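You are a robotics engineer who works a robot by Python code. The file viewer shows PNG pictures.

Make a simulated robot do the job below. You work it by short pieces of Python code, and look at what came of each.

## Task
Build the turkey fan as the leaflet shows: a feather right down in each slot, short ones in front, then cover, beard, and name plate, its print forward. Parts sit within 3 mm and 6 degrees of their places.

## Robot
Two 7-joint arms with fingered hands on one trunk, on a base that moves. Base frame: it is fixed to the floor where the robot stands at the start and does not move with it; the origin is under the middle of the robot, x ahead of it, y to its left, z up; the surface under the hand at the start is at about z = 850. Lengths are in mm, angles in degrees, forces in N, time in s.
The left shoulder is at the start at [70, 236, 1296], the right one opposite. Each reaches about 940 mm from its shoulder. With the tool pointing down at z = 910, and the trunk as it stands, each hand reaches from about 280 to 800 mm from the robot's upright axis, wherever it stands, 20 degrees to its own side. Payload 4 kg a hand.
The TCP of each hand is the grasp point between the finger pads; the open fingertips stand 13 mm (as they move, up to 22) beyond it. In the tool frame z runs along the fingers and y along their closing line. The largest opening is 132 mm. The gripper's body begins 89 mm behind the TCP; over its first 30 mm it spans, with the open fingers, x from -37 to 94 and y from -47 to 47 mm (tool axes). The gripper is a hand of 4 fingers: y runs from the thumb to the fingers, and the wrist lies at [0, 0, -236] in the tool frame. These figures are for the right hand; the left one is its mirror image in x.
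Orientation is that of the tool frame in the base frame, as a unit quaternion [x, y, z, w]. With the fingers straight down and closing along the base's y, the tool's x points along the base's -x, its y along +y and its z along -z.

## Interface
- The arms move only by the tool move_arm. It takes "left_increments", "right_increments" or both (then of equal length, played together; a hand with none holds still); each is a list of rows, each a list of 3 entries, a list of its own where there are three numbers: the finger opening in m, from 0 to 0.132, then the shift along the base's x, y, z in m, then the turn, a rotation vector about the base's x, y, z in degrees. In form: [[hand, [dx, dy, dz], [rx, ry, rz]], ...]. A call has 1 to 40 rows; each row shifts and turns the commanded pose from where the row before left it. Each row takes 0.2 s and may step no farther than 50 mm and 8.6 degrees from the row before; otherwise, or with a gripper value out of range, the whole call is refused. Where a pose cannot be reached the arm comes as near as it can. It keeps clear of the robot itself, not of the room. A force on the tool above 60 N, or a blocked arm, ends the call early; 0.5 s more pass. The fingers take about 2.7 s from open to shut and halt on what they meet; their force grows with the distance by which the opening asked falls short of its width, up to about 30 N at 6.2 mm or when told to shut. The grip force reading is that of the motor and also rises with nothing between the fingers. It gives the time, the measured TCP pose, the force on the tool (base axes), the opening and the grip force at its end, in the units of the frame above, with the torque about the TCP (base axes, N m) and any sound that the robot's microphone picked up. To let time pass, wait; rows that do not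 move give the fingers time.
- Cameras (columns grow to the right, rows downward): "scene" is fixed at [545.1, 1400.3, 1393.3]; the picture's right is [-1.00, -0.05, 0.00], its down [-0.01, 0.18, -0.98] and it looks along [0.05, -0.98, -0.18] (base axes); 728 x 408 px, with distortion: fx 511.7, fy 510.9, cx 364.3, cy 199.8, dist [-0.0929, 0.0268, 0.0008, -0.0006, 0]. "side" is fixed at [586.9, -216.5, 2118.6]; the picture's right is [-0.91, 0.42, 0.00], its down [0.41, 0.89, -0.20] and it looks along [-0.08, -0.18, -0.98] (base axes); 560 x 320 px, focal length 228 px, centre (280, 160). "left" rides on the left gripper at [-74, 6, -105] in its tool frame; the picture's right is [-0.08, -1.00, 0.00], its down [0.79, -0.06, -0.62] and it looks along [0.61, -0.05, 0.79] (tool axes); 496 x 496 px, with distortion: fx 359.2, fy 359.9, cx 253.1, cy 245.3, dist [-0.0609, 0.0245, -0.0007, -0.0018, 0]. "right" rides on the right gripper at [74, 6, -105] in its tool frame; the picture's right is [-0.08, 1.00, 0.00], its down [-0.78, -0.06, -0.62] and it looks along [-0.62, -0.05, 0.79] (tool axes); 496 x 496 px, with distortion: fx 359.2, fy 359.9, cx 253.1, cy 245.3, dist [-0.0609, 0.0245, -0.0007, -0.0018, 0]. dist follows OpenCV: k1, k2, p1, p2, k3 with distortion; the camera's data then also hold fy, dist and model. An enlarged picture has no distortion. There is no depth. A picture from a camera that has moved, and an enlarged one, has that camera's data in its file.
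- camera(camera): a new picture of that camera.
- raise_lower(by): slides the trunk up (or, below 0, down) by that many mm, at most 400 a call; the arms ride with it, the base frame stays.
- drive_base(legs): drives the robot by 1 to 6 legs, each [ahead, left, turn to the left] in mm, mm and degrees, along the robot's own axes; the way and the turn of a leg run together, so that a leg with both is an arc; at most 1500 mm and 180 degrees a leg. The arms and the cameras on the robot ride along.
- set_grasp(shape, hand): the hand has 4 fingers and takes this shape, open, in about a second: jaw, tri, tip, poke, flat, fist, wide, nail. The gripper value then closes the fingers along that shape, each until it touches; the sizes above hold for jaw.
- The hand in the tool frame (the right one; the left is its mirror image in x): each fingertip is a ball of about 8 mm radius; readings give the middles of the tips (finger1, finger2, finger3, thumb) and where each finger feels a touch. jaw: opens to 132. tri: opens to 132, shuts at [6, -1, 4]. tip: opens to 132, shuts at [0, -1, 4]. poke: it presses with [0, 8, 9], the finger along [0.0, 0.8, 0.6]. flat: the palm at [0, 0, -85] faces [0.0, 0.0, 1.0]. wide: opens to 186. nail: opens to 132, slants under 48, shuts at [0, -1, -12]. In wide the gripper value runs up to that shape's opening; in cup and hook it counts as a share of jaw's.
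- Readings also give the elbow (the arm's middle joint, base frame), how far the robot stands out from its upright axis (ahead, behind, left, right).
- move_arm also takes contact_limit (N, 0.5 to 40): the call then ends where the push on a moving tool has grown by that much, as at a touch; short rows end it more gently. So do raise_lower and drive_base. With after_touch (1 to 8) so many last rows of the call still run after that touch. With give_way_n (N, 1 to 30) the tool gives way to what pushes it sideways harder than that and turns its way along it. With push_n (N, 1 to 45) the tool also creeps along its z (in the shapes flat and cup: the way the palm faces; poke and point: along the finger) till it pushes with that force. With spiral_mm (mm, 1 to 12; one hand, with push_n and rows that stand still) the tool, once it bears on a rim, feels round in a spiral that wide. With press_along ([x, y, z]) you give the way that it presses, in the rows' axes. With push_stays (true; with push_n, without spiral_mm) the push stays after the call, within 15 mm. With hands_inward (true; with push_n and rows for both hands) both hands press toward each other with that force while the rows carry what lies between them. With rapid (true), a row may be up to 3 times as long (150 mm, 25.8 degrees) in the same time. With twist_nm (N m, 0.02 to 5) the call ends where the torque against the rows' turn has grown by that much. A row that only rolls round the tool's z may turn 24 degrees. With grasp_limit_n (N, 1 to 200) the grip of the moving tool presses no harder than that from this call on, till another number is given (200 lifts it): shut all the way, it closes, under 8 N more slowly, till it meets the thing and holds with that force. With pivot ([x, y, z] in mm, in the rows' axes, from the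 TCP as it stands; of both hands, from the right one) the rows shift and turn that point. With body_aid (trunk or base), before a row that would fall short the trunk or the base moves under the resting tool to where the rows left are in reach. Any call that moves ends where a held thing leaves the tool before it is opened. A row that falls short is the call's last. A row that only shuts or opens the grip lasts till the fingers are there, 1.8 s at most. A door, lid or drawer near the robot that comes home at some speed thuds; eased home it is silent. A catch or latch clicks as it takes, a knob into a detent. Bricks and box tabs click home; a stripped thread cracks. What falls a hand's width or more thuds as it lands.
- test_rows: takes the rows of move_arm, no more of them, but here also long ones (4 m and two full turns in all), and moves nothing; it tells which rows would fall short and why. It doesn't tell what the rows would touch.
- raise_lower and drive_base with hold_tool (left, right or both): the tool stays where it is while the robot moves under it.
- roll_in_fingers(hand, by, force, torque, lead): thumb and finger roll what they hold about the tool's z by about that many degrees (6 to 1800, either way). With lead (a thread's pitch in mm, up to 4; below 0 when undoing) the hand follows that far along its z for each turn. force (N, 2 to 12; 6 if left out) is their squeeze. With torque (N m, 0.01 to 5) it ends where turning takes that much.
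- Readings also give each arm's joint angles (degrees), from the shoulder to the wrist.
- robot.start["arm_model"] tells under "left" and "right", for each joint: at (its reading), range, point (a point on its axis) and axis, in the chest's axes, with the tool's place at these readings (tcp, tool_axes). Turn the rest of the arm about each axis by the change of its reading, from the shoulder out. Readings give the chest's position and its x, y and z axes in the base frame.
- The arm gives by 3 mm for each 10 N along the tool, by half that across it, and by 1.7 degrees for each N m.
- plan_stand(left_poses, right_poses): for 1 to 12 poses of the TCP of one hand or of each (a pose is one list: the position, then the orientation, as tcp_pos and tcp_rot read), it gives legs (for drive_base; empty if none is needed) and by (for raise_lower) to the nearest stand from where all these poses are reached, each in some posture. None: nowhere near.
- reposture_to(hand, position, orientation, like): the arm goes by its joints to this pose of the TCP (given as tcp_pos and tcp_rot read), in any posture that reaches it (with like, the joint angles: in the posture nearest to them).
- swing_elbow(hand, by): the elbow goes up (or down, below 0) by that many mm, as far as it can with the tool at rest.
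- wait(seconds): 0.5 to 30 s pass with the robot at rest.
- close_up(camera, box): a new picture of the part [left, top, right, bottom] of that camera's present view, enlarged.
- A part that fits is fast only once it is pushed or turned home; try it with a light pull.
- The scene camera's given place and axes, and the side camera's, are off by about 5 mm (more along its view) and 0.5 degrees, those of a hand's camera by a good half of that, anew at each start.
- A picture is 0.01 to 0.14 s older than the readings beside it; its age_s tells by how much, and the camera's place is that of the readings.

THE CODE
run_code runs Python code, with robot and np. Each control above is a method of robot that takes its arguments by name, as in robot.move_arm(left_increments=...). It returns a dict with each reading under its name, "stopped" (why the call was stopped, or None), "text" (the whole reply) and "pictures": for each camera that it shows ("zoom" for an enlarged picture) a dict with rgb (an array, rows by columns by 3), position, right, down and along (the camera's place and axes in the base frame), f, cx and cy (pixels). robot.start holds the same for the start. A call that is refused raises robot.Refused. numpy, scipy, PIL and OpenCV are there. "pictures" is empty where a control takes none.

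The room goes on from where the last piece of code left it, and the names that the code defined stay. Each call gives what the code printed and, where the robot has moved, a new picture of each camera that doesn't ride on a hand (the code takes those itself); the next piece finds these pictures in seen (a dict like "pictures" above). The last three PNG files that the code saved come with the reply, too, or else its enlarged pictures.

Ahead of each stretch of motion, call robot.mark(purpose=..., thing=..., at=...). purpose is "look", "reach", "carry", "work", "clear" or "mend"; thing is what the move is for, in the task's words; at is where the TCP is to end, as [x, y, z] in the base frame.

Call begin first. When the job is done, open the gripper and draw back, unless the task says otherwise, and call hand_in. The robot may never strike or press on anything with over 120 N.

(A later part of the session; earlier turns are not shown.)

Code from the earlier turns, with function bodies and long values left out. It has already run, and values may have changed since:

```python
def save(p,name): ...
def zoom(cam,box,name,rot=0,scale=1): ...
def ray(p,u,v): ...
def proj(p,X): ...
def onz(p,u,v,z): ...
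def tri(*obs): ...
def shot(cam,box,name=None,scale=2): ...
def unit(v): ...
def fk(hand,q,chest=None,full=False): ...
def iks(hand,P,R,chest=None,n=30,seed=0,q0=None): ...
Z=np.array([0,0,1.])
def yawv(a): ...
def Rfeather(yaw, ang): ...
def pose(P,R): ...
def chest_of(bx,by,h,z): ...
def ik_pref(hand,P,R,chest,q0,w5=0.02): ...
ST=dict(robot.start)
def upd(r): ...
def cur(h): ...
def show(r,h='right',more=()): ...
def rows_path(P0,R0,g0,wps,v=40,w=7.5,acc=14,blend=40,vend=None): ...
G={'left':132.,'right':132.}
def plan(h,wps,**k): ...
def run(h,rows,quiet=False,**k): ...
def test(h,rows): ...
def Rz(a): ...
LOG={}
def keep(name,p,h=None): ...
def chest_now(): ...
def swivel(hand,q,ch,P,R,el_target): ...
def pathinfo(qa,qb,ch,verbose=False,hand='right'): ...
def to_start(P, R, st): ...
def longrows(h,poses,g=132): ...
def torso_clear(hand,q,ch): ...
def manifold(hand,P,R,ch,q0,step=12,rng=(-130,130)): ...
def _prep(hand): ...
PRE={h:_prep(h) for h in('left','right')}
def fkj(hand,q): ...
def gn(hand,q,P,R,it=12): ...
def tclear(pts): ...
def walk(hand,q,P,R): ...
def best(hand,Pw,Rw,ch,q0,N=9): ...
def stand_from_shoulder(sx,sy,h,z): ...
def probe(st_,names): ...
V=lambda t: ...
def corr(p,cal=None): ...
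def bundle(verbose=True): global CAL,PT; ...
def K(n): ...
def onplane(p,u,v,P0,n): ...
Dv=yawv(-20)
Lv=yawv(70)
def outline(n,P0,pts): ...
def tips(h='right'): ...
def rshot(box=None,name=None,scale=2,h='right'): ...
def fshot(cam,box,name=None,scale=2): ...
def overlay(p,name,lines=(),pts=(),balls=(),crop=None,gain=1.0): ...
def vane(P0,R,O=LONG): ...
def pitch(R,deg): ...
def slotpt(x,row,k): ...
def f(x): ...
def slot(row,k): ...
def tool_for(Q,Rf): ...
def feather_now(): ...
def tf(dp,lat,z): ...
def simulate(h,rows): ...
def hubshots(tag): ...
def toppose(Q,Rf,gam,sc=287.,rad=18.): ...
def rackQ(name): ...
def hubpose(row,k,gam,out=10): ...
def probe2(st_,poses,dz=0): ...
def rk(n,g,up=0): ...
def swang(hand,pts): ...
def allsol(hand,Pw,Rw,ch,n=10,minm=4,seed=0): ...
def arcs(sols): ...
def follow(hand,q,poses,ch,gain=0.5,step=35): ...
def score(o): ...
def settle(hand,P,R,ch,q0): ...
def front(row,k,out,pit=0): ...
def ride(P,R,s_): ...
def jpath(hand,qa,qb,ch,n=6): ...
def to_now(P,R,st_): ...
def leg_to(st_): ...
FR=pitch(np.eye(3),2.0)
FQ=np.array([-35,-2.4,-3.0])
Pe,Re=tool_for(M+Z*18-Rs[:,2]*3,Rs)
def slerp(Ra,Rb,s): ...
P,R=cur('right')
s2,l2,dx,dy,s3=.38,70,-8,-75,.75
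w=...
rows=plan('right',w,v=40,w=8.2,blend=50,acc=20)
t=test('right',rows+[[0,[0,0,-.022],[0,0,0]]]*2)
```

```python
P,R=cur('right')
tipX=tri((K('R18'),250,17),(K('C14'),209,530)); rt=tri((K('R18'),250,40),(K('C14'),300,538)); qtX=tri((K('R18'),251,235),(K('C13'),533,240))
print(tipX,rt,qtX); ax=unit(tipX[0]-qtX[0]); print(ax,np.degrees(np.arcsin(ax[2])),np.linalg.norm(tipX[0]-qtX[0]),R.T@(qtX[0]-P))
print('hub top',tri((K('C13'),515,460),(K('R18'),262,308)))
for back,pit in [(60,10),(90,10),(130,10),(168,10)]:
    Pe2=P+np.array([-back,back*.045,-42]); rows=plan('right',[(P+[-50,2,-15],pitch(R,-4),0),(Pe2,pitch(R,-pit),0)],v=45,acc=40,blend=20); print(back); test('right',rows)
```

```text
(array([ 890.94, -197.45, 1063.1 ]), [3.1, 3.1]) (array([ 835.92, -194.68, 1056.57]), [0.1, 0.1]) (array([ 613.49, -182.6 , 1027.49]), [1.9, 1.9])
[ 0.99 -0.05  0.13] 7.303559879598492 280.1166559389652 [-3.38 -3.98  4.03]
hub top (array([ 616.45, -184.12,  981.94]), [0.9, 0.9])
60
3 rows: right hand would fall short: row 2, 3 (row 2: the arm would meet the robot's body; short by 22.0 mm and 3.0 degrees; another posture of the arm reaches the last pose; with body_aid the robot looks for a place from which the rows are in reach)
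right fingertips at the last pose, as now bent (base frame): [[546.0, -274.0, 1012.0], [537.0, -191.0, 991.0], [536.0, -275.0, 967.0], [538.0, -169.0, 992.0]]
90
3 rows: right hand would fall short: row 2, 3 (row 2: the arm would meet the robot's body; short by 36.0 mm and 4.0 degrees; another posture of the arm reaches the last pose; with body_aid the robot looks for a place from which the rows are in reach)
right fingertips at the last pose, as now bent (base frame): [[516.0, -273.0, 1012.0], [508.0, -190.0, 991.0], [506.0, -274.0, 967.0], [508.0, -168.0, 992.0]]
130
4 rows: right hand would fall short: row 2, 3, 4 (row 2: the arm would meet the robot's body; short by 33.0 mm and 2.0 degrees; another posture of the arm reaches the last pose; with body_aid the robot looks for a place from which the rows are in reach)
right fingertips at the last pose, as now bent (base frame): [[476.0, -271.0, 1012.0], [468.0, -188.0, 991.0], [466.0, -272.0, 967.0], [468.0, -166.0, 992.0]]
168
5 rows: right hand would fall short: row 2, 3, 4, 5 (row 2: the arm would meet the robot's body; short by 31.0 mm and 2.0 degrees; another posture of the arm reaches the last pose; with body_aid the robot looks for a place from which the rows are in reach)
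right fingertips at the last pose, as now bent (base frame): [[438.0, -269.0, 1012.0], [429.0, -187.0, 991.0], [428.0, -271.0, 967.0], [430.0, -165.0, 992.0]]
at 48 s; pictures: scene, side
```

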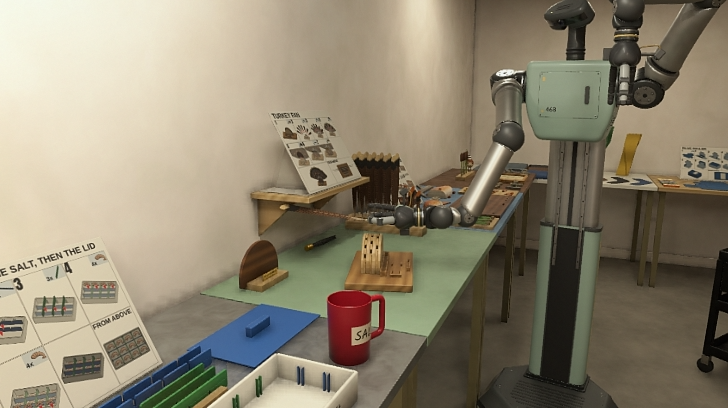

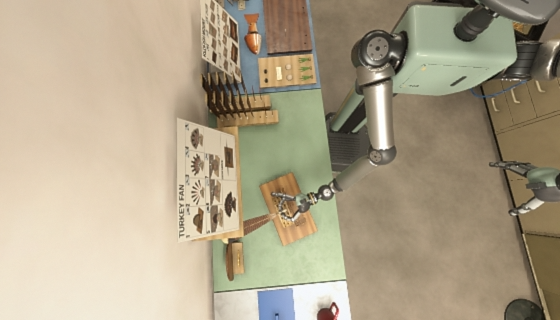

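```python
crest=np.array([590.,-183.,0]); fq=R.T@(qtX[0]-P); fa=R.T@ax; print(fa)
def lay(yaw,s_c,z,pit):
    Rn_=Rz(yaw)@pitch(R,-pit); a_=Rn_@fa; ah=unit(a_*[1,1,0]); q_=crest-ah*(s_c-40); q_[2]=z
    return q_-Rn_@fq,Rn_,0
for yaw in (15,25,35):
    w=[lay(yaw*.35,70,1008,4),lay(yaw*.75,120,988,7.5),lay(yaw,183,983,8)]
    rows=plan('right',w,v=45,w=8.4,acc=40,blend=20); print(yaw); test('right',rows); print([P_.round(0).tolist() for P_,R_ in simulate('right',rows)])
```

```text
[0.16 0.   0.99]
15
5 rows: right hand would fall short: row 2, 3, 4, 5 (row 2: the arm would meet the robot's body; short by 34.0 mm and 4.0 degrees; another posture of the arm reaches the last pose; with body_aid the robot looks for a place from which the rows are in reach)
right fingertips at the last pose, as now bent (base frame): [[467.0, -305.0, 1010.0], [438.0, -228.0, 989.0], [459.0, -309.0, 965.0], [432.0, -206.0, 989.0]]
[[585.0, -187.0, 1022.0], [547.0, -191.0, 1008.0], [511.0, -199.0, 994.0], [473.0, -210.0, 989.0], [448.0, -217.0, 987.0]]
25
5 rows: right hand would fall short: row 2, 3, 4, 5 (row 2: the arm would meet the robot's body; short by 36.0 mm and 7.0 degrees; another posture of the arm reaches the last pose; with body_aid the robot looks for a place from which the rows are in reach)
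right fingertips at the last pose, as now bent (base frame): [[490.0, -325.0, 1010.0], [448.0, -253.0, 989.0], [483.0, -330.0, 965.0], [439.0, -233.0, 989.0]]
[[584.0, -188.0, 1022.0], [547.0, -195.0, 1008.0], [514.0, -209.0, 994.0], [479.0, -228.0, 989.0], [456.0, -241.0, 987.0]]
35
6 rows: right hand would fall short: row 2, 3, 4, 5, 6 (row 2: the arm would meet the robot's body; short by 31.0 mm and 7.0 degrees; another posture of the arm reaches the last pose; with body_aid the robot looks for a place from which the rows are in reach)
right fingertips at the last pose, as now bent (base frame): [[516.0, -340.0, 1010.0], [462.0, -277.0, 989.0], [510.0, -346.0, 965.0], [450.0, -259.0, 990.0]]
[[590.0, -189.0, 1024.0], [561.0, -193.0, 1013.0], [538.0, -205.0, 1003.0], [515.0, -220.0, 993.0], [487.0, -246.0, 989.0], [468.0, -264.0, 987.0]]
at 48 s; pictures: scene, side
```

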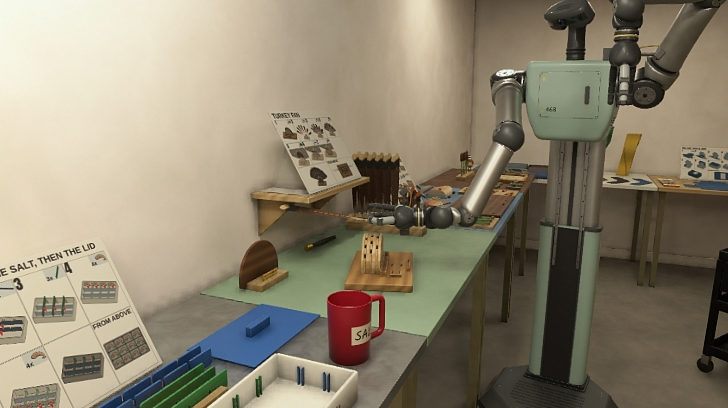

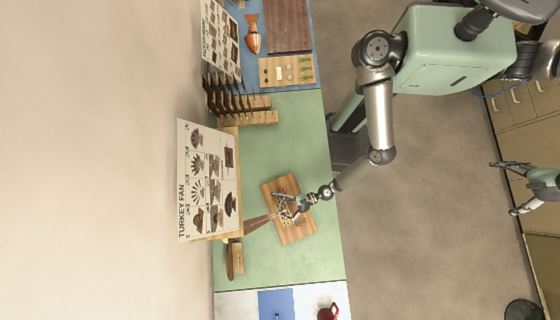

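```python
robot.mark(purpose='mend',thing='long feather 1, rested on the hub for a new grip',at=[443,-180,988])
h=ST['robot x, y, heading'][2]; sh=Rz(-h)@np.array([-166,7.,0])
t=robot.test_rows(right_increments=plan('right',[(P+[0,0,-42],pitch(R,-7),0)],v=25,acc=20)); print(t['text'])
r=robot.drive_base(legs=[[float(sh[0]),float(sh[1]),0]]); show(r,'right',('robot x',))
if r['stopped'] is None:
    P1,R1_=cur('right')
    r=run('right',plan('right',[(P1+[0,0,-40],pitch(R1_,-6.5),0)],v=25,acc=20))
R19=LOG['R19']=rshot(None); save(R19,'a.png')
C15=LOG['C15']=fshot('scene',[315,200,445,270],'b.png')
S10=LOG['S10']=fshot('side',[245,165,335,250],'c.png')
```

```text
every row is in reach
right fingertips at the last pose, as now bent (base frame): [[605.0, -277.0, 1012.0], [597.0, -194.0, 991.0], [597.0, -278.0, 967.0], [598.0, -172.0, 991.0]]
stop: stopped in leg 1: the held thing left the tool; the commanded pose is now the measured one | t 51.3 | P [ 442.3 -178.5 1032.4] x [0.037, -0.006, 0.999] z [0.998, -0.045, -0.037] | F [0.3, -0.3, 0.2] T [0.0, -0.01, -0.03] | w 0.0 g 3.5 | q [66.2, -17.4, 146.4, 60.7, -64.2, 4.5, -3.4]
   > robot x, y, heading: [-297.3, -475.1, 60.6]
   > stopped in leg 1: the held thing left the tool; the commanded pose is now the measured one
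at 51 s; pictures: scene, side, a.png, b.png, c.png
```

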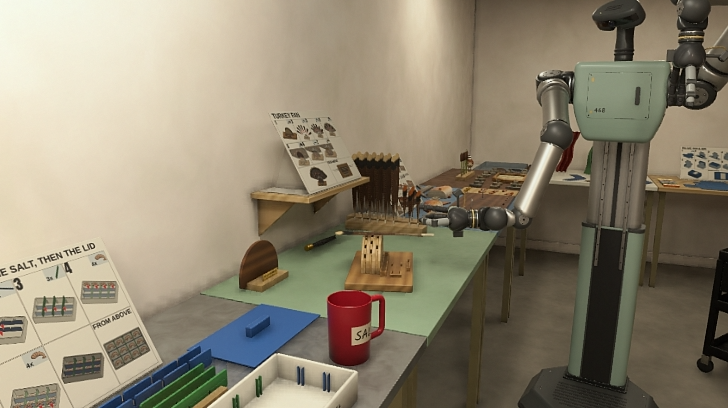

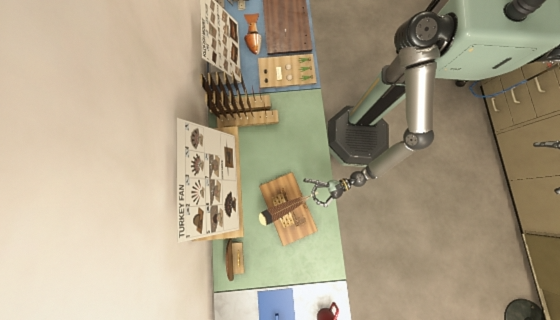

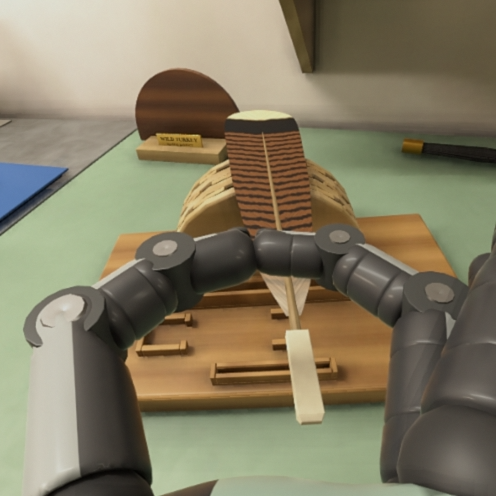

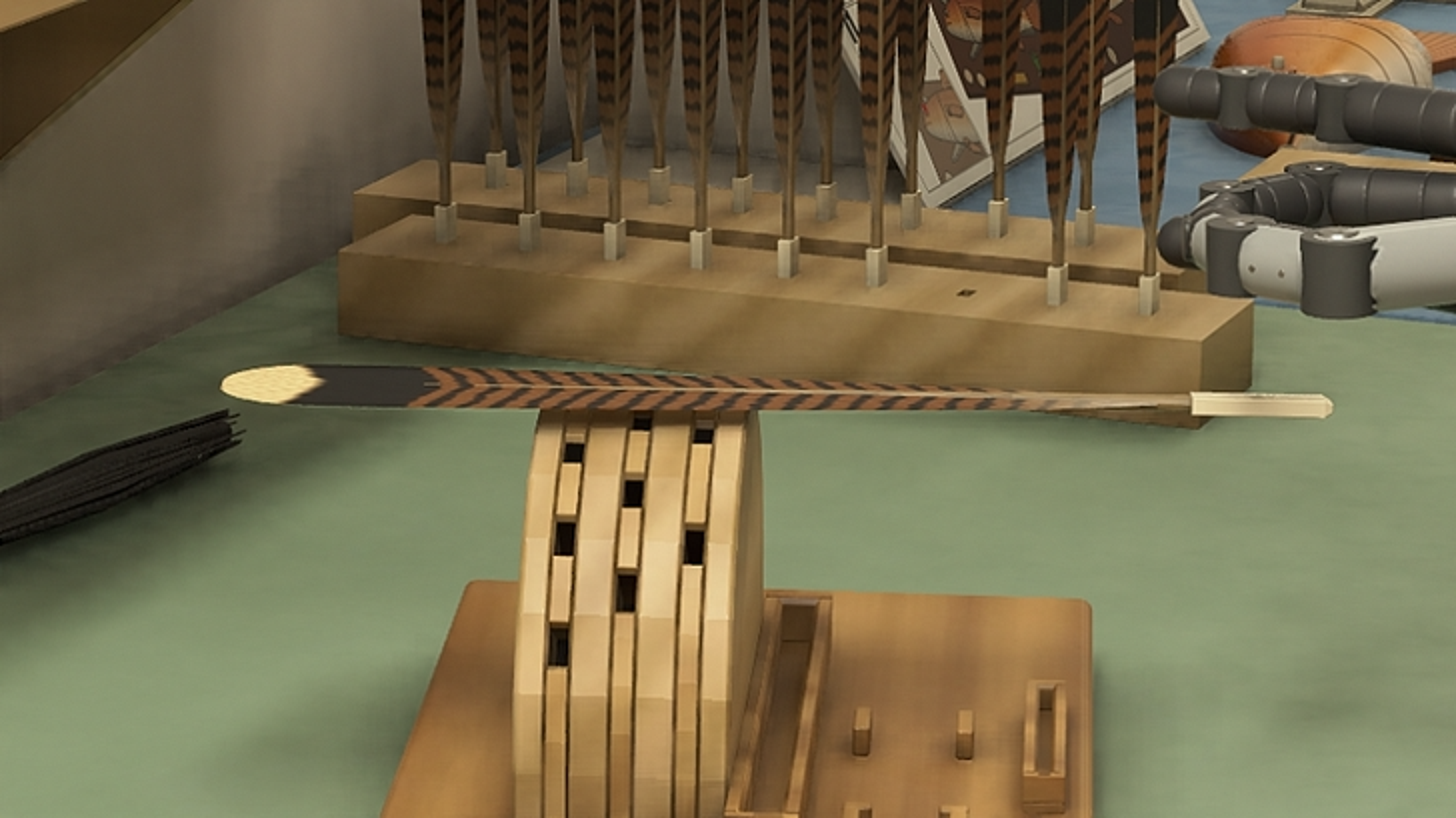

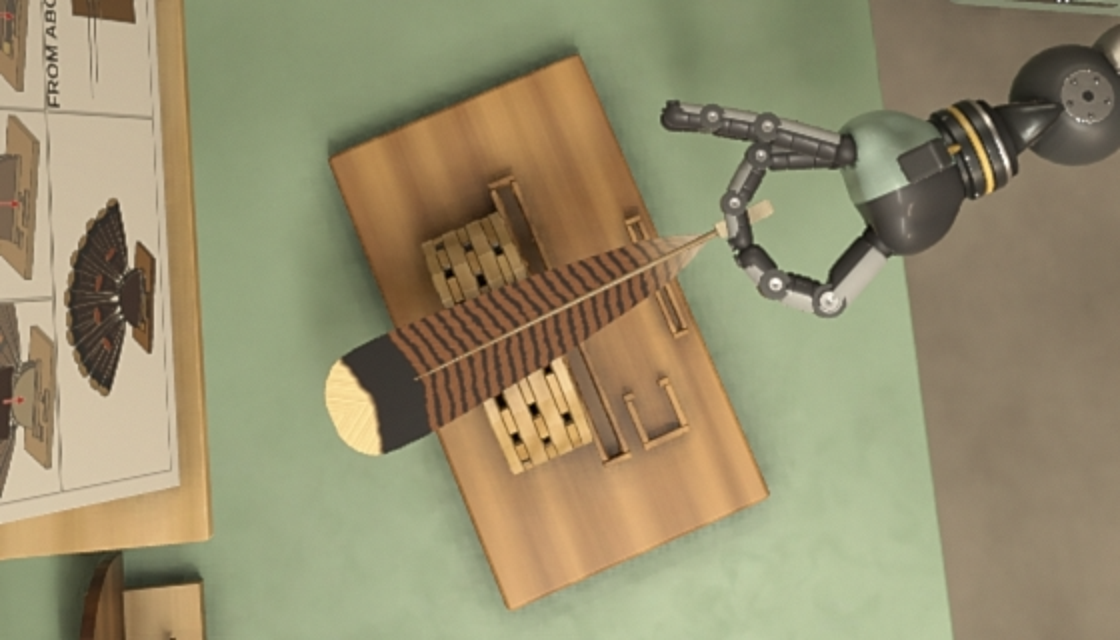

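```python
G['right']=0
qe=tri((K('R19'),310,421),(K('C15'),1333,407),(K('S10'),772,207)); qt=tri((K('R19'),297,333),(K('C15'),1191,404),(K('S10'),718,231)); rt=tri((K('R19'),263,133),(K('C15'),426,384),(K('S10'),415,379))
print(qe,qt,rt); ax=unit(rt[0]-qe[0]); print(ax,np.linalg.norm(rt[0]-qe[0]))
eL=tri((K('R19'),224,128),(K('S10'),385,455)); eR=tri((K('R19'),299,127),(K('S10'),351,351)); print(eL,eR)
yf=unit(np.cross(ax,Z)); zf=np.cross(ax,yf); RfL=np.stack([ax,yf,zf],1); QL=qe[0]; print(RfL)
def sidepose(Q,Rf,gam,flip,s=122.,off=4.):
    P,R=toppose(Q,Rf,gam,sc=s,rad=off)
    if flip: P=P-R[:,1]*2; R=R@np.diag([-1,-1,1.])
    return P,R
for s_ in [(-55,-533,60.6,1455),(110,-540,60,1455)]:
    c_=chest_of(*stand_from_shoulder(*s_)); print(s_)
    for flip in (0,1):
        for gam in (90,115):
            print('  flip',flip,gam,'pick',arcs(allsol('right',*sidepose(QL,RfL,gam,flip),c_,n=12)))
            if s_[0]>0:
              for k in (0,2,3):
                M,Rs=slot(1,k); print('          slot',k,arcs(allsol('right',*sidepose(M-Rs[:,0]*10,Rs,gam,flip),c_,n=12)))
```

```text
(array([ 394.04, -189.41,  978.18]), [1.1, 0.7, 0.5]) (array([ 433.74, -190.32,  978.3 ]), [0.9, 0.7, 0.8]) (array([ 653.15, -189.86,  980.84]), [0.6, 0.7, 0.3])
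[ 1.   -0.    0.01] 259.1296231483443
(array([ 691.24, -153.6 ,  974.74]), [0.9, 0.9]) (array([ 684.03, -225.62,  971.25]), [2.1, 2.1])
[[ 1.   -0.    0.01]
 [-0.   -1.   -0.  ]
 [ 0.01  0.   -1.  ]]
(-55, -533, 60.6, 1455)
  flip 0 90 pick 
  flip 0 115 pick -67..-21 m23 [22, 40, -59, 26, 50, 34, 88] | -124..-72 m42 [9, 37, -10, 44, 1, 41, 39] | 78..-2 m14 [37, 21, 132, 17, -55, -60, -85]
  flip 1 90 pick 
  flip 1 115 pick -15..74 m12 [36, 22, 132, 15, -54, -59, 94] | -49..-11 m39 [10, 39, -18, 43, 11, 42, -132] | -128..-63 m11 [25, 33, 25, 14, -54, 37, 161]
(110, -540, 60, 1455)
  flip 0 90 pick -115..-117 m8 [29, 48, -104, 40, 76, 23, 101] | -40..-110 m61 [-3, 45, -20, 64, 0, 49, 40]
          slot 0 -134..-31 m66 [1, 57, -20, 69, 5, 44, -33]
          slot 2 17..-135 m56 [64, 55, -82, 59, -28, 14, -22] | 151..61 m24 [71, 2, 91, 49, 59, -58, 115] | 47..30 m27 [44, 4, 60, 56, -41, -74, -131]
          slot 3 
  flip 0 115 pick -126..-126 m5 [35, 51, -116, 66, 79, -14, 81] | 122..123 m6 [61, 2, 137, 74, 55, -108, 165] | -76..-123 m46 [-8, 44, -33, 78, 37, 19, 50] | 121..122 m6 [60, 2, 135, 73, 60, -109, 162] | 3..-127 m53 [-12, 39, -23, 79, 28, 22, 44] | 122..123 m6 [61, 2, 137, 74, 54, -108, 166]
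          slot 0 46..46 m5 [31, 28, -23, 8, 44, 91, -6] | -142..-37 m35 [16, 37, -15, 37, 4, 77, -42] | -151..139 m8 [48, 29, 137, 17, 43, -107, 97]
          slot 2 68..-129 m53 [39, 53, -61, 56, -2, 27, -28] | 152..85 m31 [69, 9, 113, 46, 48, -73, 105]
          slot 3 -134..-158 m36 [66, 41, -107, 39, -4, 25, -5] | 5..-108 m25 [46, 15, 47, 28, -37, -49, -131] | -130..69 m28 [63, 5, 90, 33, 29, -56, 143] | 47..21 m29 [47, 11, 55, 32, -31, -55, -142]
  flip 1 90 pick -46..-50 m9 [8, 27, 27, 43, -71, 29, 162] | -64..-113 m53 [4, 50, -44, 60, 29, 47, -118]
          slot 0 -130..-121 m10 [49, 61, -120, 51, 73, 19, -161] | -97..-26 m49 [1, 45, 6, 65, -35, 40, 118]
          slot 2 158..-108 m36 [47, 48, -42, 53, -47, 2, 135]
          slot 3 
  flip 1 115 pick -1..-1 m6 [-1, -1, 48, 74, -54, 11, 165] | -39..-125 m44 [-7, 44, -36, 77, 40, 19, -128] | 122..121 m7 [62, 2, 139, 75, 50, -107, -11] | -123..-82 m40 [-5, 46, -41, 76, 43, 17, -125]
          slot 0 -147..-31 m34 [17, 38, -13, 36, -3, 77, 132] | -156..137 m8 [48, 29, 138, 18, 41, -107, -81]
          slot 2 153..-98 m48 [30, 44, -23, 51, -33, 22, 122] | -124..-129 m11 [68, 47, -136, 46, 46, 14, -158]
          slot 3 -172..-112 m27 [56, 37, -65, 29, -32, 20, 138] | -128..-136 m11 [72, 37, -134, 36, 17, 24, -160] | 98..-105 m31 [48, 8, 61, 34, -23, -59, 28] | -139..118 m23 [66, 10, 101, 25, 38, -47, -51]
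at 51 s; pictures: none, as the robot has not moved
```

```python
KP3={'A1+45':rk('A1',45),'A1+20':rk('A1',20),'A3+35':rk('A3',35),'A3+0':rk('A3',0),'A6':rk('A6',0),'B0-30':rk('B0',-30),'B0+45':rk('B0',45),'B2':rk('B2',0),'B5-20':rk('B5',-20),'B5':rk('B5',0),
'h-65':hubpose(1,-3,-30),'h-44':hubpose(1,-2,-10),'h-22':hubpose(1,-1,0),'h-11':hubpose(2,-.5,15),'h0':hubpose(1,0,30),'h+11':hubpose(2,.5,35),'h+22':hubpose(1,1,45),'h+33':hubpose(2,1.5,45),'h+44':hubpose(1,2,60),'h+55':hubpose(2,2.5,45)}
qseed2=np.array([40,100,-70,70,-40,40,-50.])
print(' '*22,' '.join('%5s'%k for k in KP3))
for sx,sy,h in [(sx,sy,h) for sy in (-620,-520,-400) for sx in (110,200) for h in (0,30,60)]:
    c_=chest_of(*stand_from_shoulder(sx,sy,h,1455))
    print('%22s'%str((sx,sy,h)),' '.join('%5d'%settle('right',P,R,c_,qseed2)[0] for P,R in KP3.values()))
```

```text
A1+45 A1+20 A3+35  A3+0    A6 B0-30 B0+45    B2 B5-20    B5  h-65  h-44  h-22  h-11    h0  h+11  h+22  h+33  h+44  h+55
        (110, -620, 0)    33     9    16    12    11     1    24     8     1     9    27    26    28    22    12    -8    -9    -9    -9    -9
       (110, -620, 30)    28    30    38    -9     3    -9    26    28    -9    -9    33    18    21    23    25    23     0    -9    -9    -9
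       (110, -620, 60)    10     8    13    22    32    18     8    18    31    33    39    39     5    11    16    17    -9    -9    -9    -9
        (200, -620, 0)    22    10    22     8    11     0    37     1     3     7    27    24    29    27    18    -1    -9    -9    -9    -9
       (200, -620, 30)    16    14    25    27    -9    15    15    24    -9    29    30    21    21    24    26    26    13    -9    -9    -9
       (200, -620, 60)    14    -9     7    13    22    14     7     6    23    19    29    22     1     9    15    19    18    -9    -9    -9
        (110, -520, 0)    19     4    14     9     8    -9     8     6    -9    -9    24    23    26    28    29    12    -4    -9    -9    -9
       (110, -520, 30)    28    28    38    27    -9    18    30    30    -9    -9    34    14    16    19    23    24    24    -9    -9    -9
       (110, -520, 60)     8     6    14    20    36    19     5    19    30    25    33    28    -9    -9     8    14    16    -9    -9    -9
        (200, -520, 0)    39    26    11     2     8    -9    38    -9     2     6    24    20    26    27    30    17     3    -9    -9    -9
       (200, -520, 30)    17    16    24    25    -9    17    19    24    -9    30    35    24    13    18    22    25    26     7    -4    -9
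       (200, -520, 60)     8     6     8     8    21    12     0     7    26    22    24    18    26    -9     6    14    18    16    11    -9
        (110, -400, 0)    11     3     4     6    -9    -9    -9     5    -9    -9    22    19    22    25    28    29    18    -6    -9    -9
       (110, -400, 30)    34    29    35    30    -9    24    20    33    -9    -9    30    18     6    11    17    21    23    21    17    -9
       (110, -400, 60)     8     9    21    22     7    22     5    27    -9    -9    30    20    25    28    29     3    12    13    15    -9
        (200, -400, 0)    37    31     4    -9     6    -9    29    -9    -9    -9    18    12    20    21    27    29    24     0    -4    -9
       (200, -400, 30)    22    17    30    26    30    21    29    28    -9    25    40    32    -9     5    14    20    23    23    24    -9
       (200, -400, 60)     0     8     7     9    26    13     6    13    35    20    22     8    19    21    27    -9     9    15    18    -9
at 51 s; pictures: none, as the robot has not moved
```

```python
def selfmotion(hand,q,ch,n=30,step=12):
    P,R,pts,J=fkj(hand,q); lim=PRE[hand][7]; res=[]
    for sgn in (1,-1):
        qq=q.copy(); Jq=J; prev=None; out=[]
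        for k in range(n):
            nv=np.linalg.svd(Jq)[2][-1]
            if prev is None: nv=nv*sgn
            elif nv@prev<0: nv=-nv
            prev=nv; qq,e,pts,Jq=gn(hand,qq+nv*step,P,R,6); m=np.minimum(qq-lim[:,0],lim[:,1]-qq)
            out.append((round(swang(hand,pts)),qq.round(0).tolist(),round(m.min()),int(m.argmin()+1),round(tclear(pts)),(ch[1]@pts[3]+ch[0]).round(0).tolist()))
            if m.min()<-8: break
        res.append(out)
    return res
qn=np.array(ST['right_joint angles']); print(ST['right_elbow'],round(tclear(fkj('right',qn)[2])))
for o in selfmotion('right',qn,chest_now(),step=16):
    print('--')
    for x in o: print(x)
S2_=(130,-410,30,1455); st2=stand_from_shoulder(*S2_); c2=chest_of(*st2)
for gam in (90,105):
    print(gam,'pick',arcs(allsol('right',*sidepose(QL,RfL,gam,0),c2,n=12)))
    M,Rs=slot(1,3); print('   slot',arcs(allsol('right',*sidepose(M-Rs[:,0]*10,Rs,gam,0),c2,n=12)))
```

```text
[11.3, -225.5, 1296.6] 1
--
(114, [63.0, -21.0, 136.0, 63.0, -57.0, 11.0, 3.0], 2, 2, -7, [-9.0, -223.0, 1289.0])
(106, [60.0, -25.0, 126.0, 66.0, -50.0, 16.0, 9.0], -2, 2, -14, [-29.0, -227.0, 1279.0])
(99, [56.0, -28.0, 116.0, 68.0, -42.0, 21.0, 16.0], -5, 2, -19, [-48.0, -233.0, 1267.0])
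(92, [52.0, -30.0, 106.0, 69.0, -34.0, 24.0, 22.0], -7, 2, -24, [-64.0, -241.0, 1254.0])
(85, [47.0, -31.0, 96.0, 71.0, -25.0, 26.0, 29.0], -8, 2, -26, [-77.0, -252.0, 1241.0])
(78, [42.0, -31.0, 86.0, 72.0, -16.0, 28.0, 36.0], -8, 2, -32, [-86.0, -265.0, 1227.0])
--
(132, [68.0, -13.0, 157.0, 58.0, -70.0, -3.0, -9.0], -10, 3, 9, [36.0, -225.0, 1305.0])
90 pick -62..-123 m58 [18, 53, -67, 70, 21, 57, 53]
   slot 1..-138 m39 [79, 26, -108, 61, -42, 10, -17]
105 pick -136..-27 m62 [-1, 51, -45, 81, 16, 42, 43]
   slot 5..-131 m50 [69, 36, -97, 68, -30, 9, -26]
at 51 s; pictures: none, as the robot has not moved
```

```python
P,R=cur('right'); chn=chest_now()
for W,yaw in [((470,-330,1050),10),((480,-400,1060),20),((500,-330,1050),25),((450,-420,1060),0)]:
    Rw=Rz(yaw+2.5)@R; o=follow('right',qn,[(np.array(W,float),Rw)],chn,gain=0.2); q=o[-1][0]
    t=robot.test_rows(right_increments=plan('right',[(np.array(W,float),Rw,60)]))
    print(W,yaw,q.round(0),round(o[-1][1]),t['text'].split('\n')[0][:150])
    for arc in selfmotion('right',q,chn,step=20,n=22):
        print('    ',[(x[0],x[2],x[4]) for x in arc])
```

```text
(470, -330, 1050) 10 [ 59. -15. 136.  89. -64. -19.  31.] 0 every row is in reach
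     [(110, -1, 16), (124, -12, 30)]
     [(85, 2, -9), (73, -2, -19), (63, -3, -34), (52, -4, -39), (41, -2, -46), (31, 2, -33), (20, 7, -15), (8, 14, 4), (-4, 21, 24), (-16, 30, 40), (-29, 36, 56), (-42, 26, 71), (-54, 18, 85), (-67, 10, 95), (-78, 4, 103), (-88, -2, 107), (-97, -7, 110), (-106, -12, 111)]
(480, -400, 1060) 20 [ 46.  -8. 128.  92. -74. -29.  52.] 0 every row is in reach
     [(86, 2, 24), (100, -7, 39), (114, -16, 53)]
     [(60, 10, 1), (48, 7, -12), (36, 6, -25), (24, 7, -18), (13, 9, -8), (1, 14, 4), (-11, 20, 20), (-23, 27, 34), (-36, 36, 49), (-48, 38, 64), (-61, 36, 80), (-74, 31, 94), (-86, 22, 105), (-98, 14, 113), (-107, 8, 118), (-115, 3, 120), (-121, -1, 122), (-127, -4, 122), (-133, -8, 122), (-140, -12, 121)]
(500, -330, 1050) 25 [ 51.  -7. 129.  83. -71. -33.  41.] 0 every row is in reach
     [(68, 12, 6), (55, 9, -4), (43, 8, -15), (31, 9, -13), (20, 11, -2), (8, 16, 10), (-4, 22, 24), (-16, 29, 37), (-29, 37, 51), (-41, 46, 66), (-54, 45, 80), (-66, 37, 93), (-78, 30, 103), (-89, 23, 111), (-99, 17, 115), (-107, 13, 118), (-114, 9, 119), (-121, 6, 119), (-128, 3, 119), (-136, 0, 117), (-145, -3, 114), (-156, -11, 110)]
     [(95, 6, 27), (109, -6, 40), (124, -18, 53)]
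(450, -420, 1060) 0 [ 58. -16. 137.  98. -63. -14.  39.] 0 every row is in reach
     [(106, -2, 16), (119, -13, 31)]
     [(81, 1, -11), (70, -3, -24), (59, -6, -42), (49, -6, -48), (39, -5, -48), (29, -2, -39), (18, 3, -27), (6, 10, -7), (-5, 18, 15), (-18, 27, 34), (-31, 29, 51), (-44, 18, 68), (-57, 8, 82), (-69, -1, 94), (-81, -9, 103)]
at 51 s; pictures: scene, side
```

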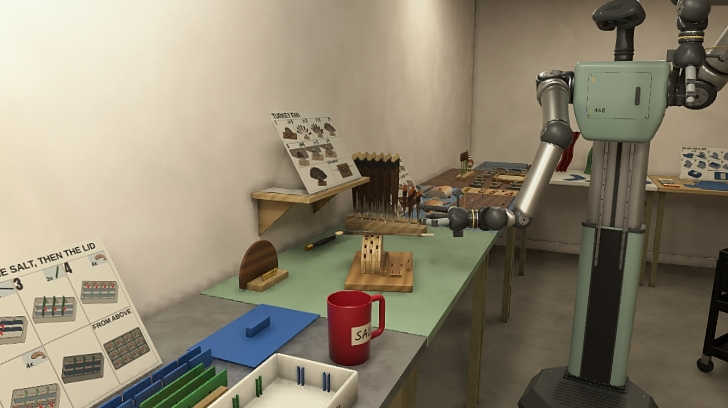

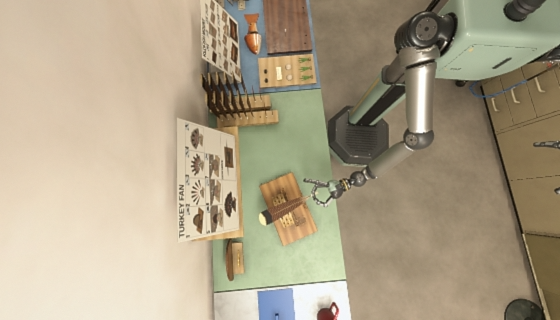

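```python
GAM=110
Pk,Rk=sidepose(QL,RfL,GAM,0,s=124,off=3); print(Pk,Rk.round(2))
for back in (45,70):
    Ppre=Pk-Rk[:,2]*back
    w=[(P+[10,-110,25],slerp(R,Rk,.15),60),(Ppre-Rk[:,2]*45+Z*25,slerp(R,Rk,.8),50),(Ppre,Rk,40)]
    o=follow('right',qn,[x[:2] for x in w],chn,gain=0.2); q=o[-1][0]
    rows=plan('right',w); t=robot.test_rows(right_increments=rows)
    print(back,q.round(0),round(o[-1][1]),len(rows),t['text'].split('\n')[0][:200])
    for arc in selfmotion('right',q,chn,step=20,n=22): print('    ',[(x[0],x[2],x[4]) for x in arc])
print([p_.round(0).tolist() for p_,_ in simulate('right',rows)])
```

```text
[ 515.44 -196.67  980.43] [[-0.94 -0.01  0.34]
 [ 0.34  0.    0.94]
 [-0.01  1.    0.  ]]
45 [ 18.  38.  15.  20. -53.  47.  -9.] 1 18 every row is in reach
     [(-66, 28, 87), (-63, 35, 88), (-64, 40, 90), (-68, 42, 93), (-71, 41, 95), (-74, 40, 97), (-76, 36, 97), (-74, 30, 96), (-59, 20, 92), (-19, 10, 87), (37, 0, 80), (69, -10, 75)]
     [(-128, 9, 91), (-176, -1, 91), (156, -9, 90)]
70 [ 15.  38.  23.  21. -60.  43. -15.] 3 18 every row is in reach
     [(-64, 29, 87), (-61, 37, 87), (-63, 42, 89), (-67, 45, 92), (-71, 46, 95), (-75, 45, 97), (-79, 43, 99), (-81, 39, 100), (-81, 32, 99), (-71, 23, 96), (-40, 14, 90), (11, 4, 83), (50, -6, 77), (74, -14, 74)]
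     [(-121, 10, 92), (-166, 1, 93), (165, -7, 93), (145, -14, 90)]
[[443.0, -189.0, 1035.0], [445.0, -213.0, 1040.0], [449.0, -248.0, 1048.0], [452.0, -281.0, 1054.0], [455.0, -290.0, 1051.0], [457.0, -292.0, 1046.0], [460.0, -294.0, 1041.0], [462.0, -295.0, 1036.0], [465.0, -297.0, 1030.0], [467.0, -298.0, 1025.0], [469.0, -300.0, 1020.0], [472.0, -302.0, 1014.0], [474.0, -303.0, 1009.0], [477.0, -299.0, 1003.0], [482.0, -288.0, 995.0], [487.0, -275.0, 987.0], [490.0, -266.0, 982.0], [491.0, -262.0, 980.0]]
at 51 s; pictures: scene, side
```

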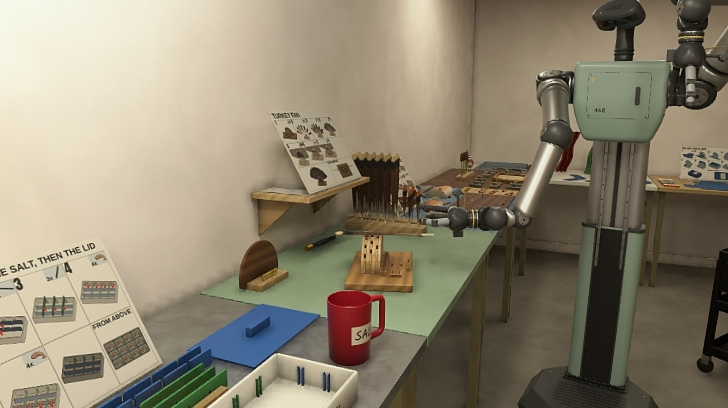

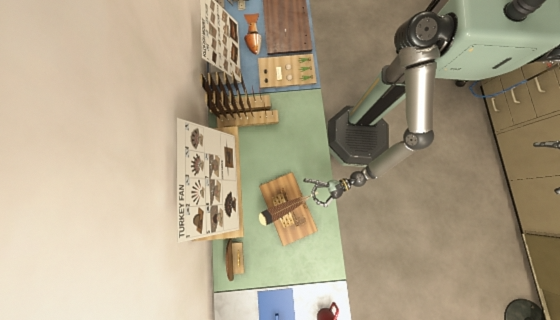

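```python
robot.mark(purpose='mend',thing='long feather 1, new grip on its faces',at=[float(x) for x in Pk])
r=upd(robot.set_grasp(shape='jaw',hand='right')); G['right']=132
P,R=cur('right'); Ppre=Pk-Rk[:,2]*85
w=[(P+[5,-120,35],slerp(R,Rk,.1),115),(Ppre-Rk[:,2]*25+Z*35,slerp(R,Rk,.75),60),(Ppre,Rk,40)]
rows=plan('right',w); t=test('right',rows)
if 'every row' in t['text']:
    r=run('right',rows); print(r['right_elbow'],swang('right',fkj('right',np.array(r['right_joint angles']))[2]))
```

```text
19 rows: every row is in reach
right fingertips at the last pose, as now bent (base frame): [[464.0, -263.0, 1054.0], [487.0, -270.0, 1050.0], [507.0, -279.0, 1055.0], [487.0, -271.0, 907.0]]
stop: None | t 57.3 | P [ 485.1 -275.5  980.1] x [-0.938, 0.347, -0.008] z [0.347, 0.938, 0.01] | F [0.1, 0.0, 0.2] T [-0.04, -0.03, 0.02] | w 40.6 g 0.2 | q [11.7, 35.8, 31.4, 24.1, -64.6, 38.1, -19.0]
   > right joints allow a turn about the tool's z of: [190.0, -280.0]
[173.7, -562.0, 1194.2] -70.50174896932994
at 57 s; pictures: scene, side
```

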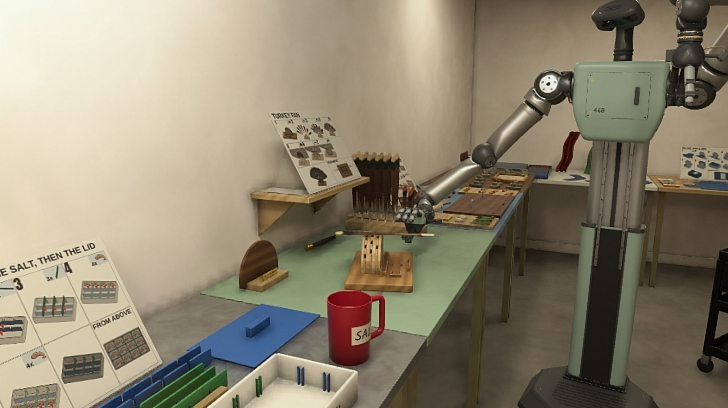

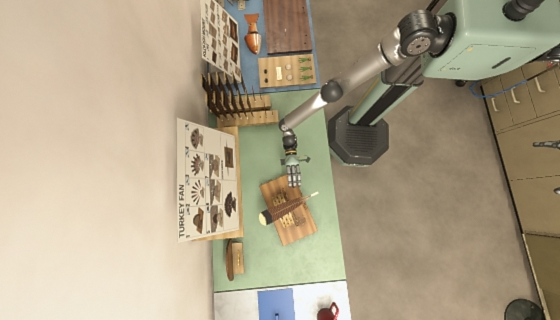

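```python
qn=np.array(ST['right_joint angles']); P,R=cur('right')
M3,Rs3=slot(1,3)
def feather_path_1():
    up=(Pk+Z*30,Rk)
    mid=sidepose(np.array([545,-130,1010.]),slerp(RfL,Rs3,.6),GAM,0,s=124,off=3)
    hov=sidepose(M3+Rs3[:,0]*15,Rs3,GAM,0,s=124,off=3); ins=sidepose(M3-Rs3[:,0]*26,Rs3,GAM,0,s=124,off=3)
    return [(P,R),(Pk,Rk),up,mid,hov,ins,(ins[0]-ins[1][:,2]*70,ins[1])]
for s_ in [(130,-410,30,1455),(130,-440,40,1455),(110,-400,30,1455)]:
    st_=stand_from_shoulder(*s_); c_=chest_of(*st_); print(s_)
    sq=feather_path_1()+[rk('A1',60,50),rk('A1',60),hubpose(1,2,60,-26),rk('A2',45),hubpose(1,1,45,-26),rk('A3',30),hubpose(1,0,30,-26),rk('B0',0),hubpose(1,-1,0,-26),rk('B1',-10),hubpose(1,-2,-10,-26),rk('B2',-30),hubpose(1,-3,-30,-26)]
    o=follow('right',qn,sq,c_,gain=0.2)
    for x in o: print('    ',x[0].round(0),round(x[1]),round(x[2]),round(x[3]),x[4].round(0))
    print('  ',probe2(st_,sq[:10]))
```

```text
(130, -410, 30, 1455)
     [-14.  14.  34.  75. -77.  24. -14.] 0 4 48 [ 133. -522. 1125.]
     [ -8.  11.  25.  75. -68.  20. -11.] 0 10 46 [ 154. -491. 1117.]
     [-11.  11.  26.  83. -66.  18.  -5.] 0 17 45 [ 141. -496. 1118.]
     [ 28.  31. -13.  72. -65.   3. -30.] 0 18 51 [ 365. -477. 1206.]
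     [ 44.  25. -40.  59. -55. -11. -60.] 0 20 70 [ 405. -401. 1240.]
     [ 40.  29. -39.  62. -55.  -9. -61.] 0 29 73 [ 398. -432. 1233.]
     [ 38.  38. -35.  76. -60.  -8. -53.] 0 23 81 [ 399. -487. 1247.]
     [-66.  60.  73.  59. -49.  98. -85.] 555 0 96 [ 175. -749. 1387.]
     [-66.  60.  65.  63. -19.  89. -55.] 449 0 114 [ 177. -748. 1384.]
     [-66. 147.  52.  70. -45.  27.   6.] 281 0 82 [ 462. -412. 1563.]
     [ -66.   93.   23.   25.  -84.   84. -119.] 335 0 91 [ 340. -688. 1443.]
     [-60. 145.  51.  87. -44.  27.   3.] 228 0 85 [ 452. -429. 1589.]
     [ -62.   91.   57.   26.  -84.   34. -105.] 151 0 92 [ 337. -691. 1457.]
     [-53. 119.  52. 102. -51.  24. -11.] 57 0 115 [ 418. -579. 1556.]
     [-66.  71.  97.  65. -84. -14. -81.] 389 0 118 [ 231. -742. 1425.]
     [-55. 106.  60. 102. -72.  21. -27.] 99 0 123 [ 389. -637. 1514.]
     [-66.  80.  84.  58. -84. -22. -79.] 312 0 126 [ 284. -723. 1442.]
     [-52.  86.  51.  95. -68.  25. -51.] 73 0 126 [ 315. -705. 1440.]
     [-48.  96.  38.  56. -84. -19. -69.] 212 0 128 [ 352. -679. 1474.]
     [-38.  83.  20.  81. -58.  31. -67.] 41 0 127 [ 308. -707. 1415.]
   every row is in reach
(130, -440, 40, 1455)
     [-14.   8.  43.  76. -77.  20. -14.] 0 5 38 [ 129. -530. 1119.]
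     [ -8.   7.  35.  75. -67.  17. -12.] 0 10 38 [ 154. -499. 1113.]
     [-10.   6.  35.  83. -66.  15.  -6.] 0 17 36 [ 141. -504. 1113.]
     [ 25.  32.  -3.  70. -64.  -0. -31.] 0 19 43 [ 368. -482. 1204.]
     [ 43.  28. -32.  54. -55. -12. -62.] 0 20 74 [ 405. -401. 1244.]
     [ 38.  32. -31.  58. -54. -10. -62.] 0 29 77 [ 400. -433. 1235.]
     [ 34.  40. -26.  73. -60. -10. -54.] 0 24 84 [ 403. -491. 1244.]
     [ -66.   58.   80.   55.  -84.   74. -104.] 330 0 98 [ 222. -769. 1386.]
     [ -66.   61.   67.   53.  -78.   81. -102.] 324 0 113 [ 241. -763. 1387.]
     [-66. 147.  43.  62. -40.  34.  10.] 246 0 82 [ 459. -387. 1559.]
     [-66.  65.  82.  47. -84.  38. -99.] 196 0 91 [ 259. -760. 1403.]
     [-60. 140.  48.  83. -46.  27.   3.] 0 0 92 [ 456. -433. 1581.]
     [-66.  71.  89.  45. -84.  15. -92.] 206 0 99 [ 290. -748. 1422.]
     [-53. 113.  54.  99. -57.  21. -10.] 13 0 119 [ 435. -590. 1537.]
     [-66.  58. 105.  74. -84. -10. -74.] 421 0 110 [ 217. -773. 1398.]
     [-56.  99.  64. 101. -77.  17. -25.] 94 0 113 [ 407. -649. 1492.]
     [-66.  67. 102.  67. -84. -23. -71.] 485 0 116 [ 269. -758. 1419.]
     [-54.  77.  59.  96. -74.  19. -49.] 54 0 120 [ 326. -725. 1411.]
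     [-66.  83.  77.  58. -84. -35. -63.] 399 0 126 [ 348. -712. 1445.]
     [-47.  71.  41.  82. -69.  21. -69.] 40 0 122 [ 305. -730. 1373.]
   every row is in reach
(110, -400, 30, 1455)
     [-12.  17.  32.  71. -77.  26. -15.] 0 4 54 [ 135. -520. 1129.]
     [ -6.  14.  24.  71. -68.  22. -11.] 0 10 51 [ 156. -488. 1121.]
     [ -8.  14.  25.  80. -66.  20.  -5.] 0 17 50 [ 142. -493. 1121.]
     [ 32.  33. -15.  67. -65.   6. -32.] 0 18 56 [ 359. -466. 1220.]
     [ 47.  26. -42.  54. -55.  -7. -61.] 0 20 71 [ 395. -388. 1254.]
     [ 43.  30. -42.  57. -55.  -5. -62.] 0 29 74 [ 389. -418. 1246.]
     [ 41.  39. -38.  71. -60.  -5. -55.] 0 24 82 [ 388. -475. 1259.]
     [-66.  65.  69.  54. -39.  96. -74.] 607 0 97 [ 181. -736. 1396.]
     [-66.  64.  60.  58.   1.  90. -37.] 421 0 118 [ 177. -736. 1389.]
     [-66. 147.  50.  67. -44.  30.   4.] 284 0 82 [ 443. -403. 1562.]
     [ -60.   94.   11.   27.  -77.   89. -102.] 140 0 91 [ 322. -677. 1446.]
     [-60. 145.  49.  84. -44.  29.  -0.] 281 0 85 [ 433. -419. 1587.]
     [-58. 100.  18.  26. -79.  68. -96.] 97 0 92 [ 344. -659. 1467.]
     [-53. 120.  51.  97. -51.  27. -13.] 169 0 115 [ 400. -565. 1558.]
     [-66.  76.  91.  55. -84. -16. -86.] 335 0 118 [ 243. -722. 1436.]
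     [-55. 108.  58.  97. -72.  22. -30.] 101 0 123 [ 373. -621. 1519.]
     [-61.  85.  75.  48. -84. -21. -85.] 303 0 125 [ 290. -699. 1450.]
     [-52.  89.  48.  90. -67.  28. -54.] 82 0 128 [ 308. -687. 1451.]
     [-48. 106.  16.  51. -82.   1. -68.] 137 0 124 [ 360. -638. 1505.]
     [-27.  94.  -6.  78. -40.  41. -58.] 4 0 126 [ 316. -682. 1460.]
   every row is in reach
at 57 s; pictures: scene, side
```

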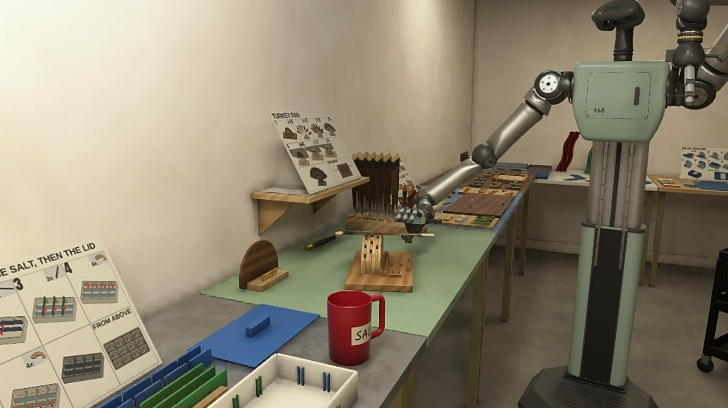

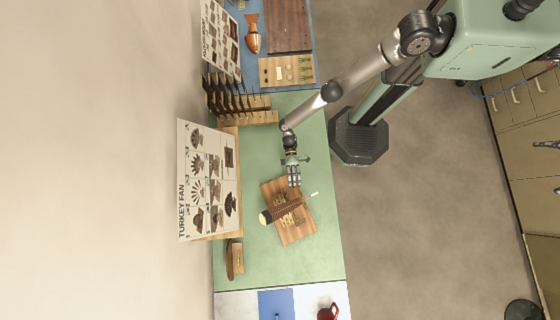

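```python
r=robot.drive_base(legs=[leg_to(st2)],hold_tool='right'); show(r,'right',('elbow','robot x','chest pos'))
R20=LOG['R20']=rshot(None); save(R20,'a.png')
C16=LOG['C16']=fshot('scene',[330,195,450,265]); P,R=cur('right')
overlay(C16,'b.png',[vane(QL+RfL[:,0]*26,RfL)],balls=[(P+R@t,8 if i<3 else 9) for i,t in enumerate(tips())])
L14=LOG['L14']=rshot(None,h='left'); save(L14,'c.png')
```

```text
stop: None | t 65.0 | P [ 485.5 -273.9  980.9] x [-0.937, 0.348, -0.007] z [0.348, 0.937, 0.007] | F [-0.6, 0.3, 0.3] T [0.0, 0.0, 0.0] | w 40.6 g 0.1 | q [-11.4, 10.6, 39.7, 72.6, -83.6, 18.7, -17.4]
   > left_elbow: [-31.1, 222.9, 1721.6]
   > right_elbow: [136.6, -498.2, 1123.3]
   > robot x, y, heading: [-44.2, -235.5, 30.1]
   > chest position: [-42.7, -234.3, 1456.5]
at 65 s; pictures: scene, side, a.png, b.png, c.png
```

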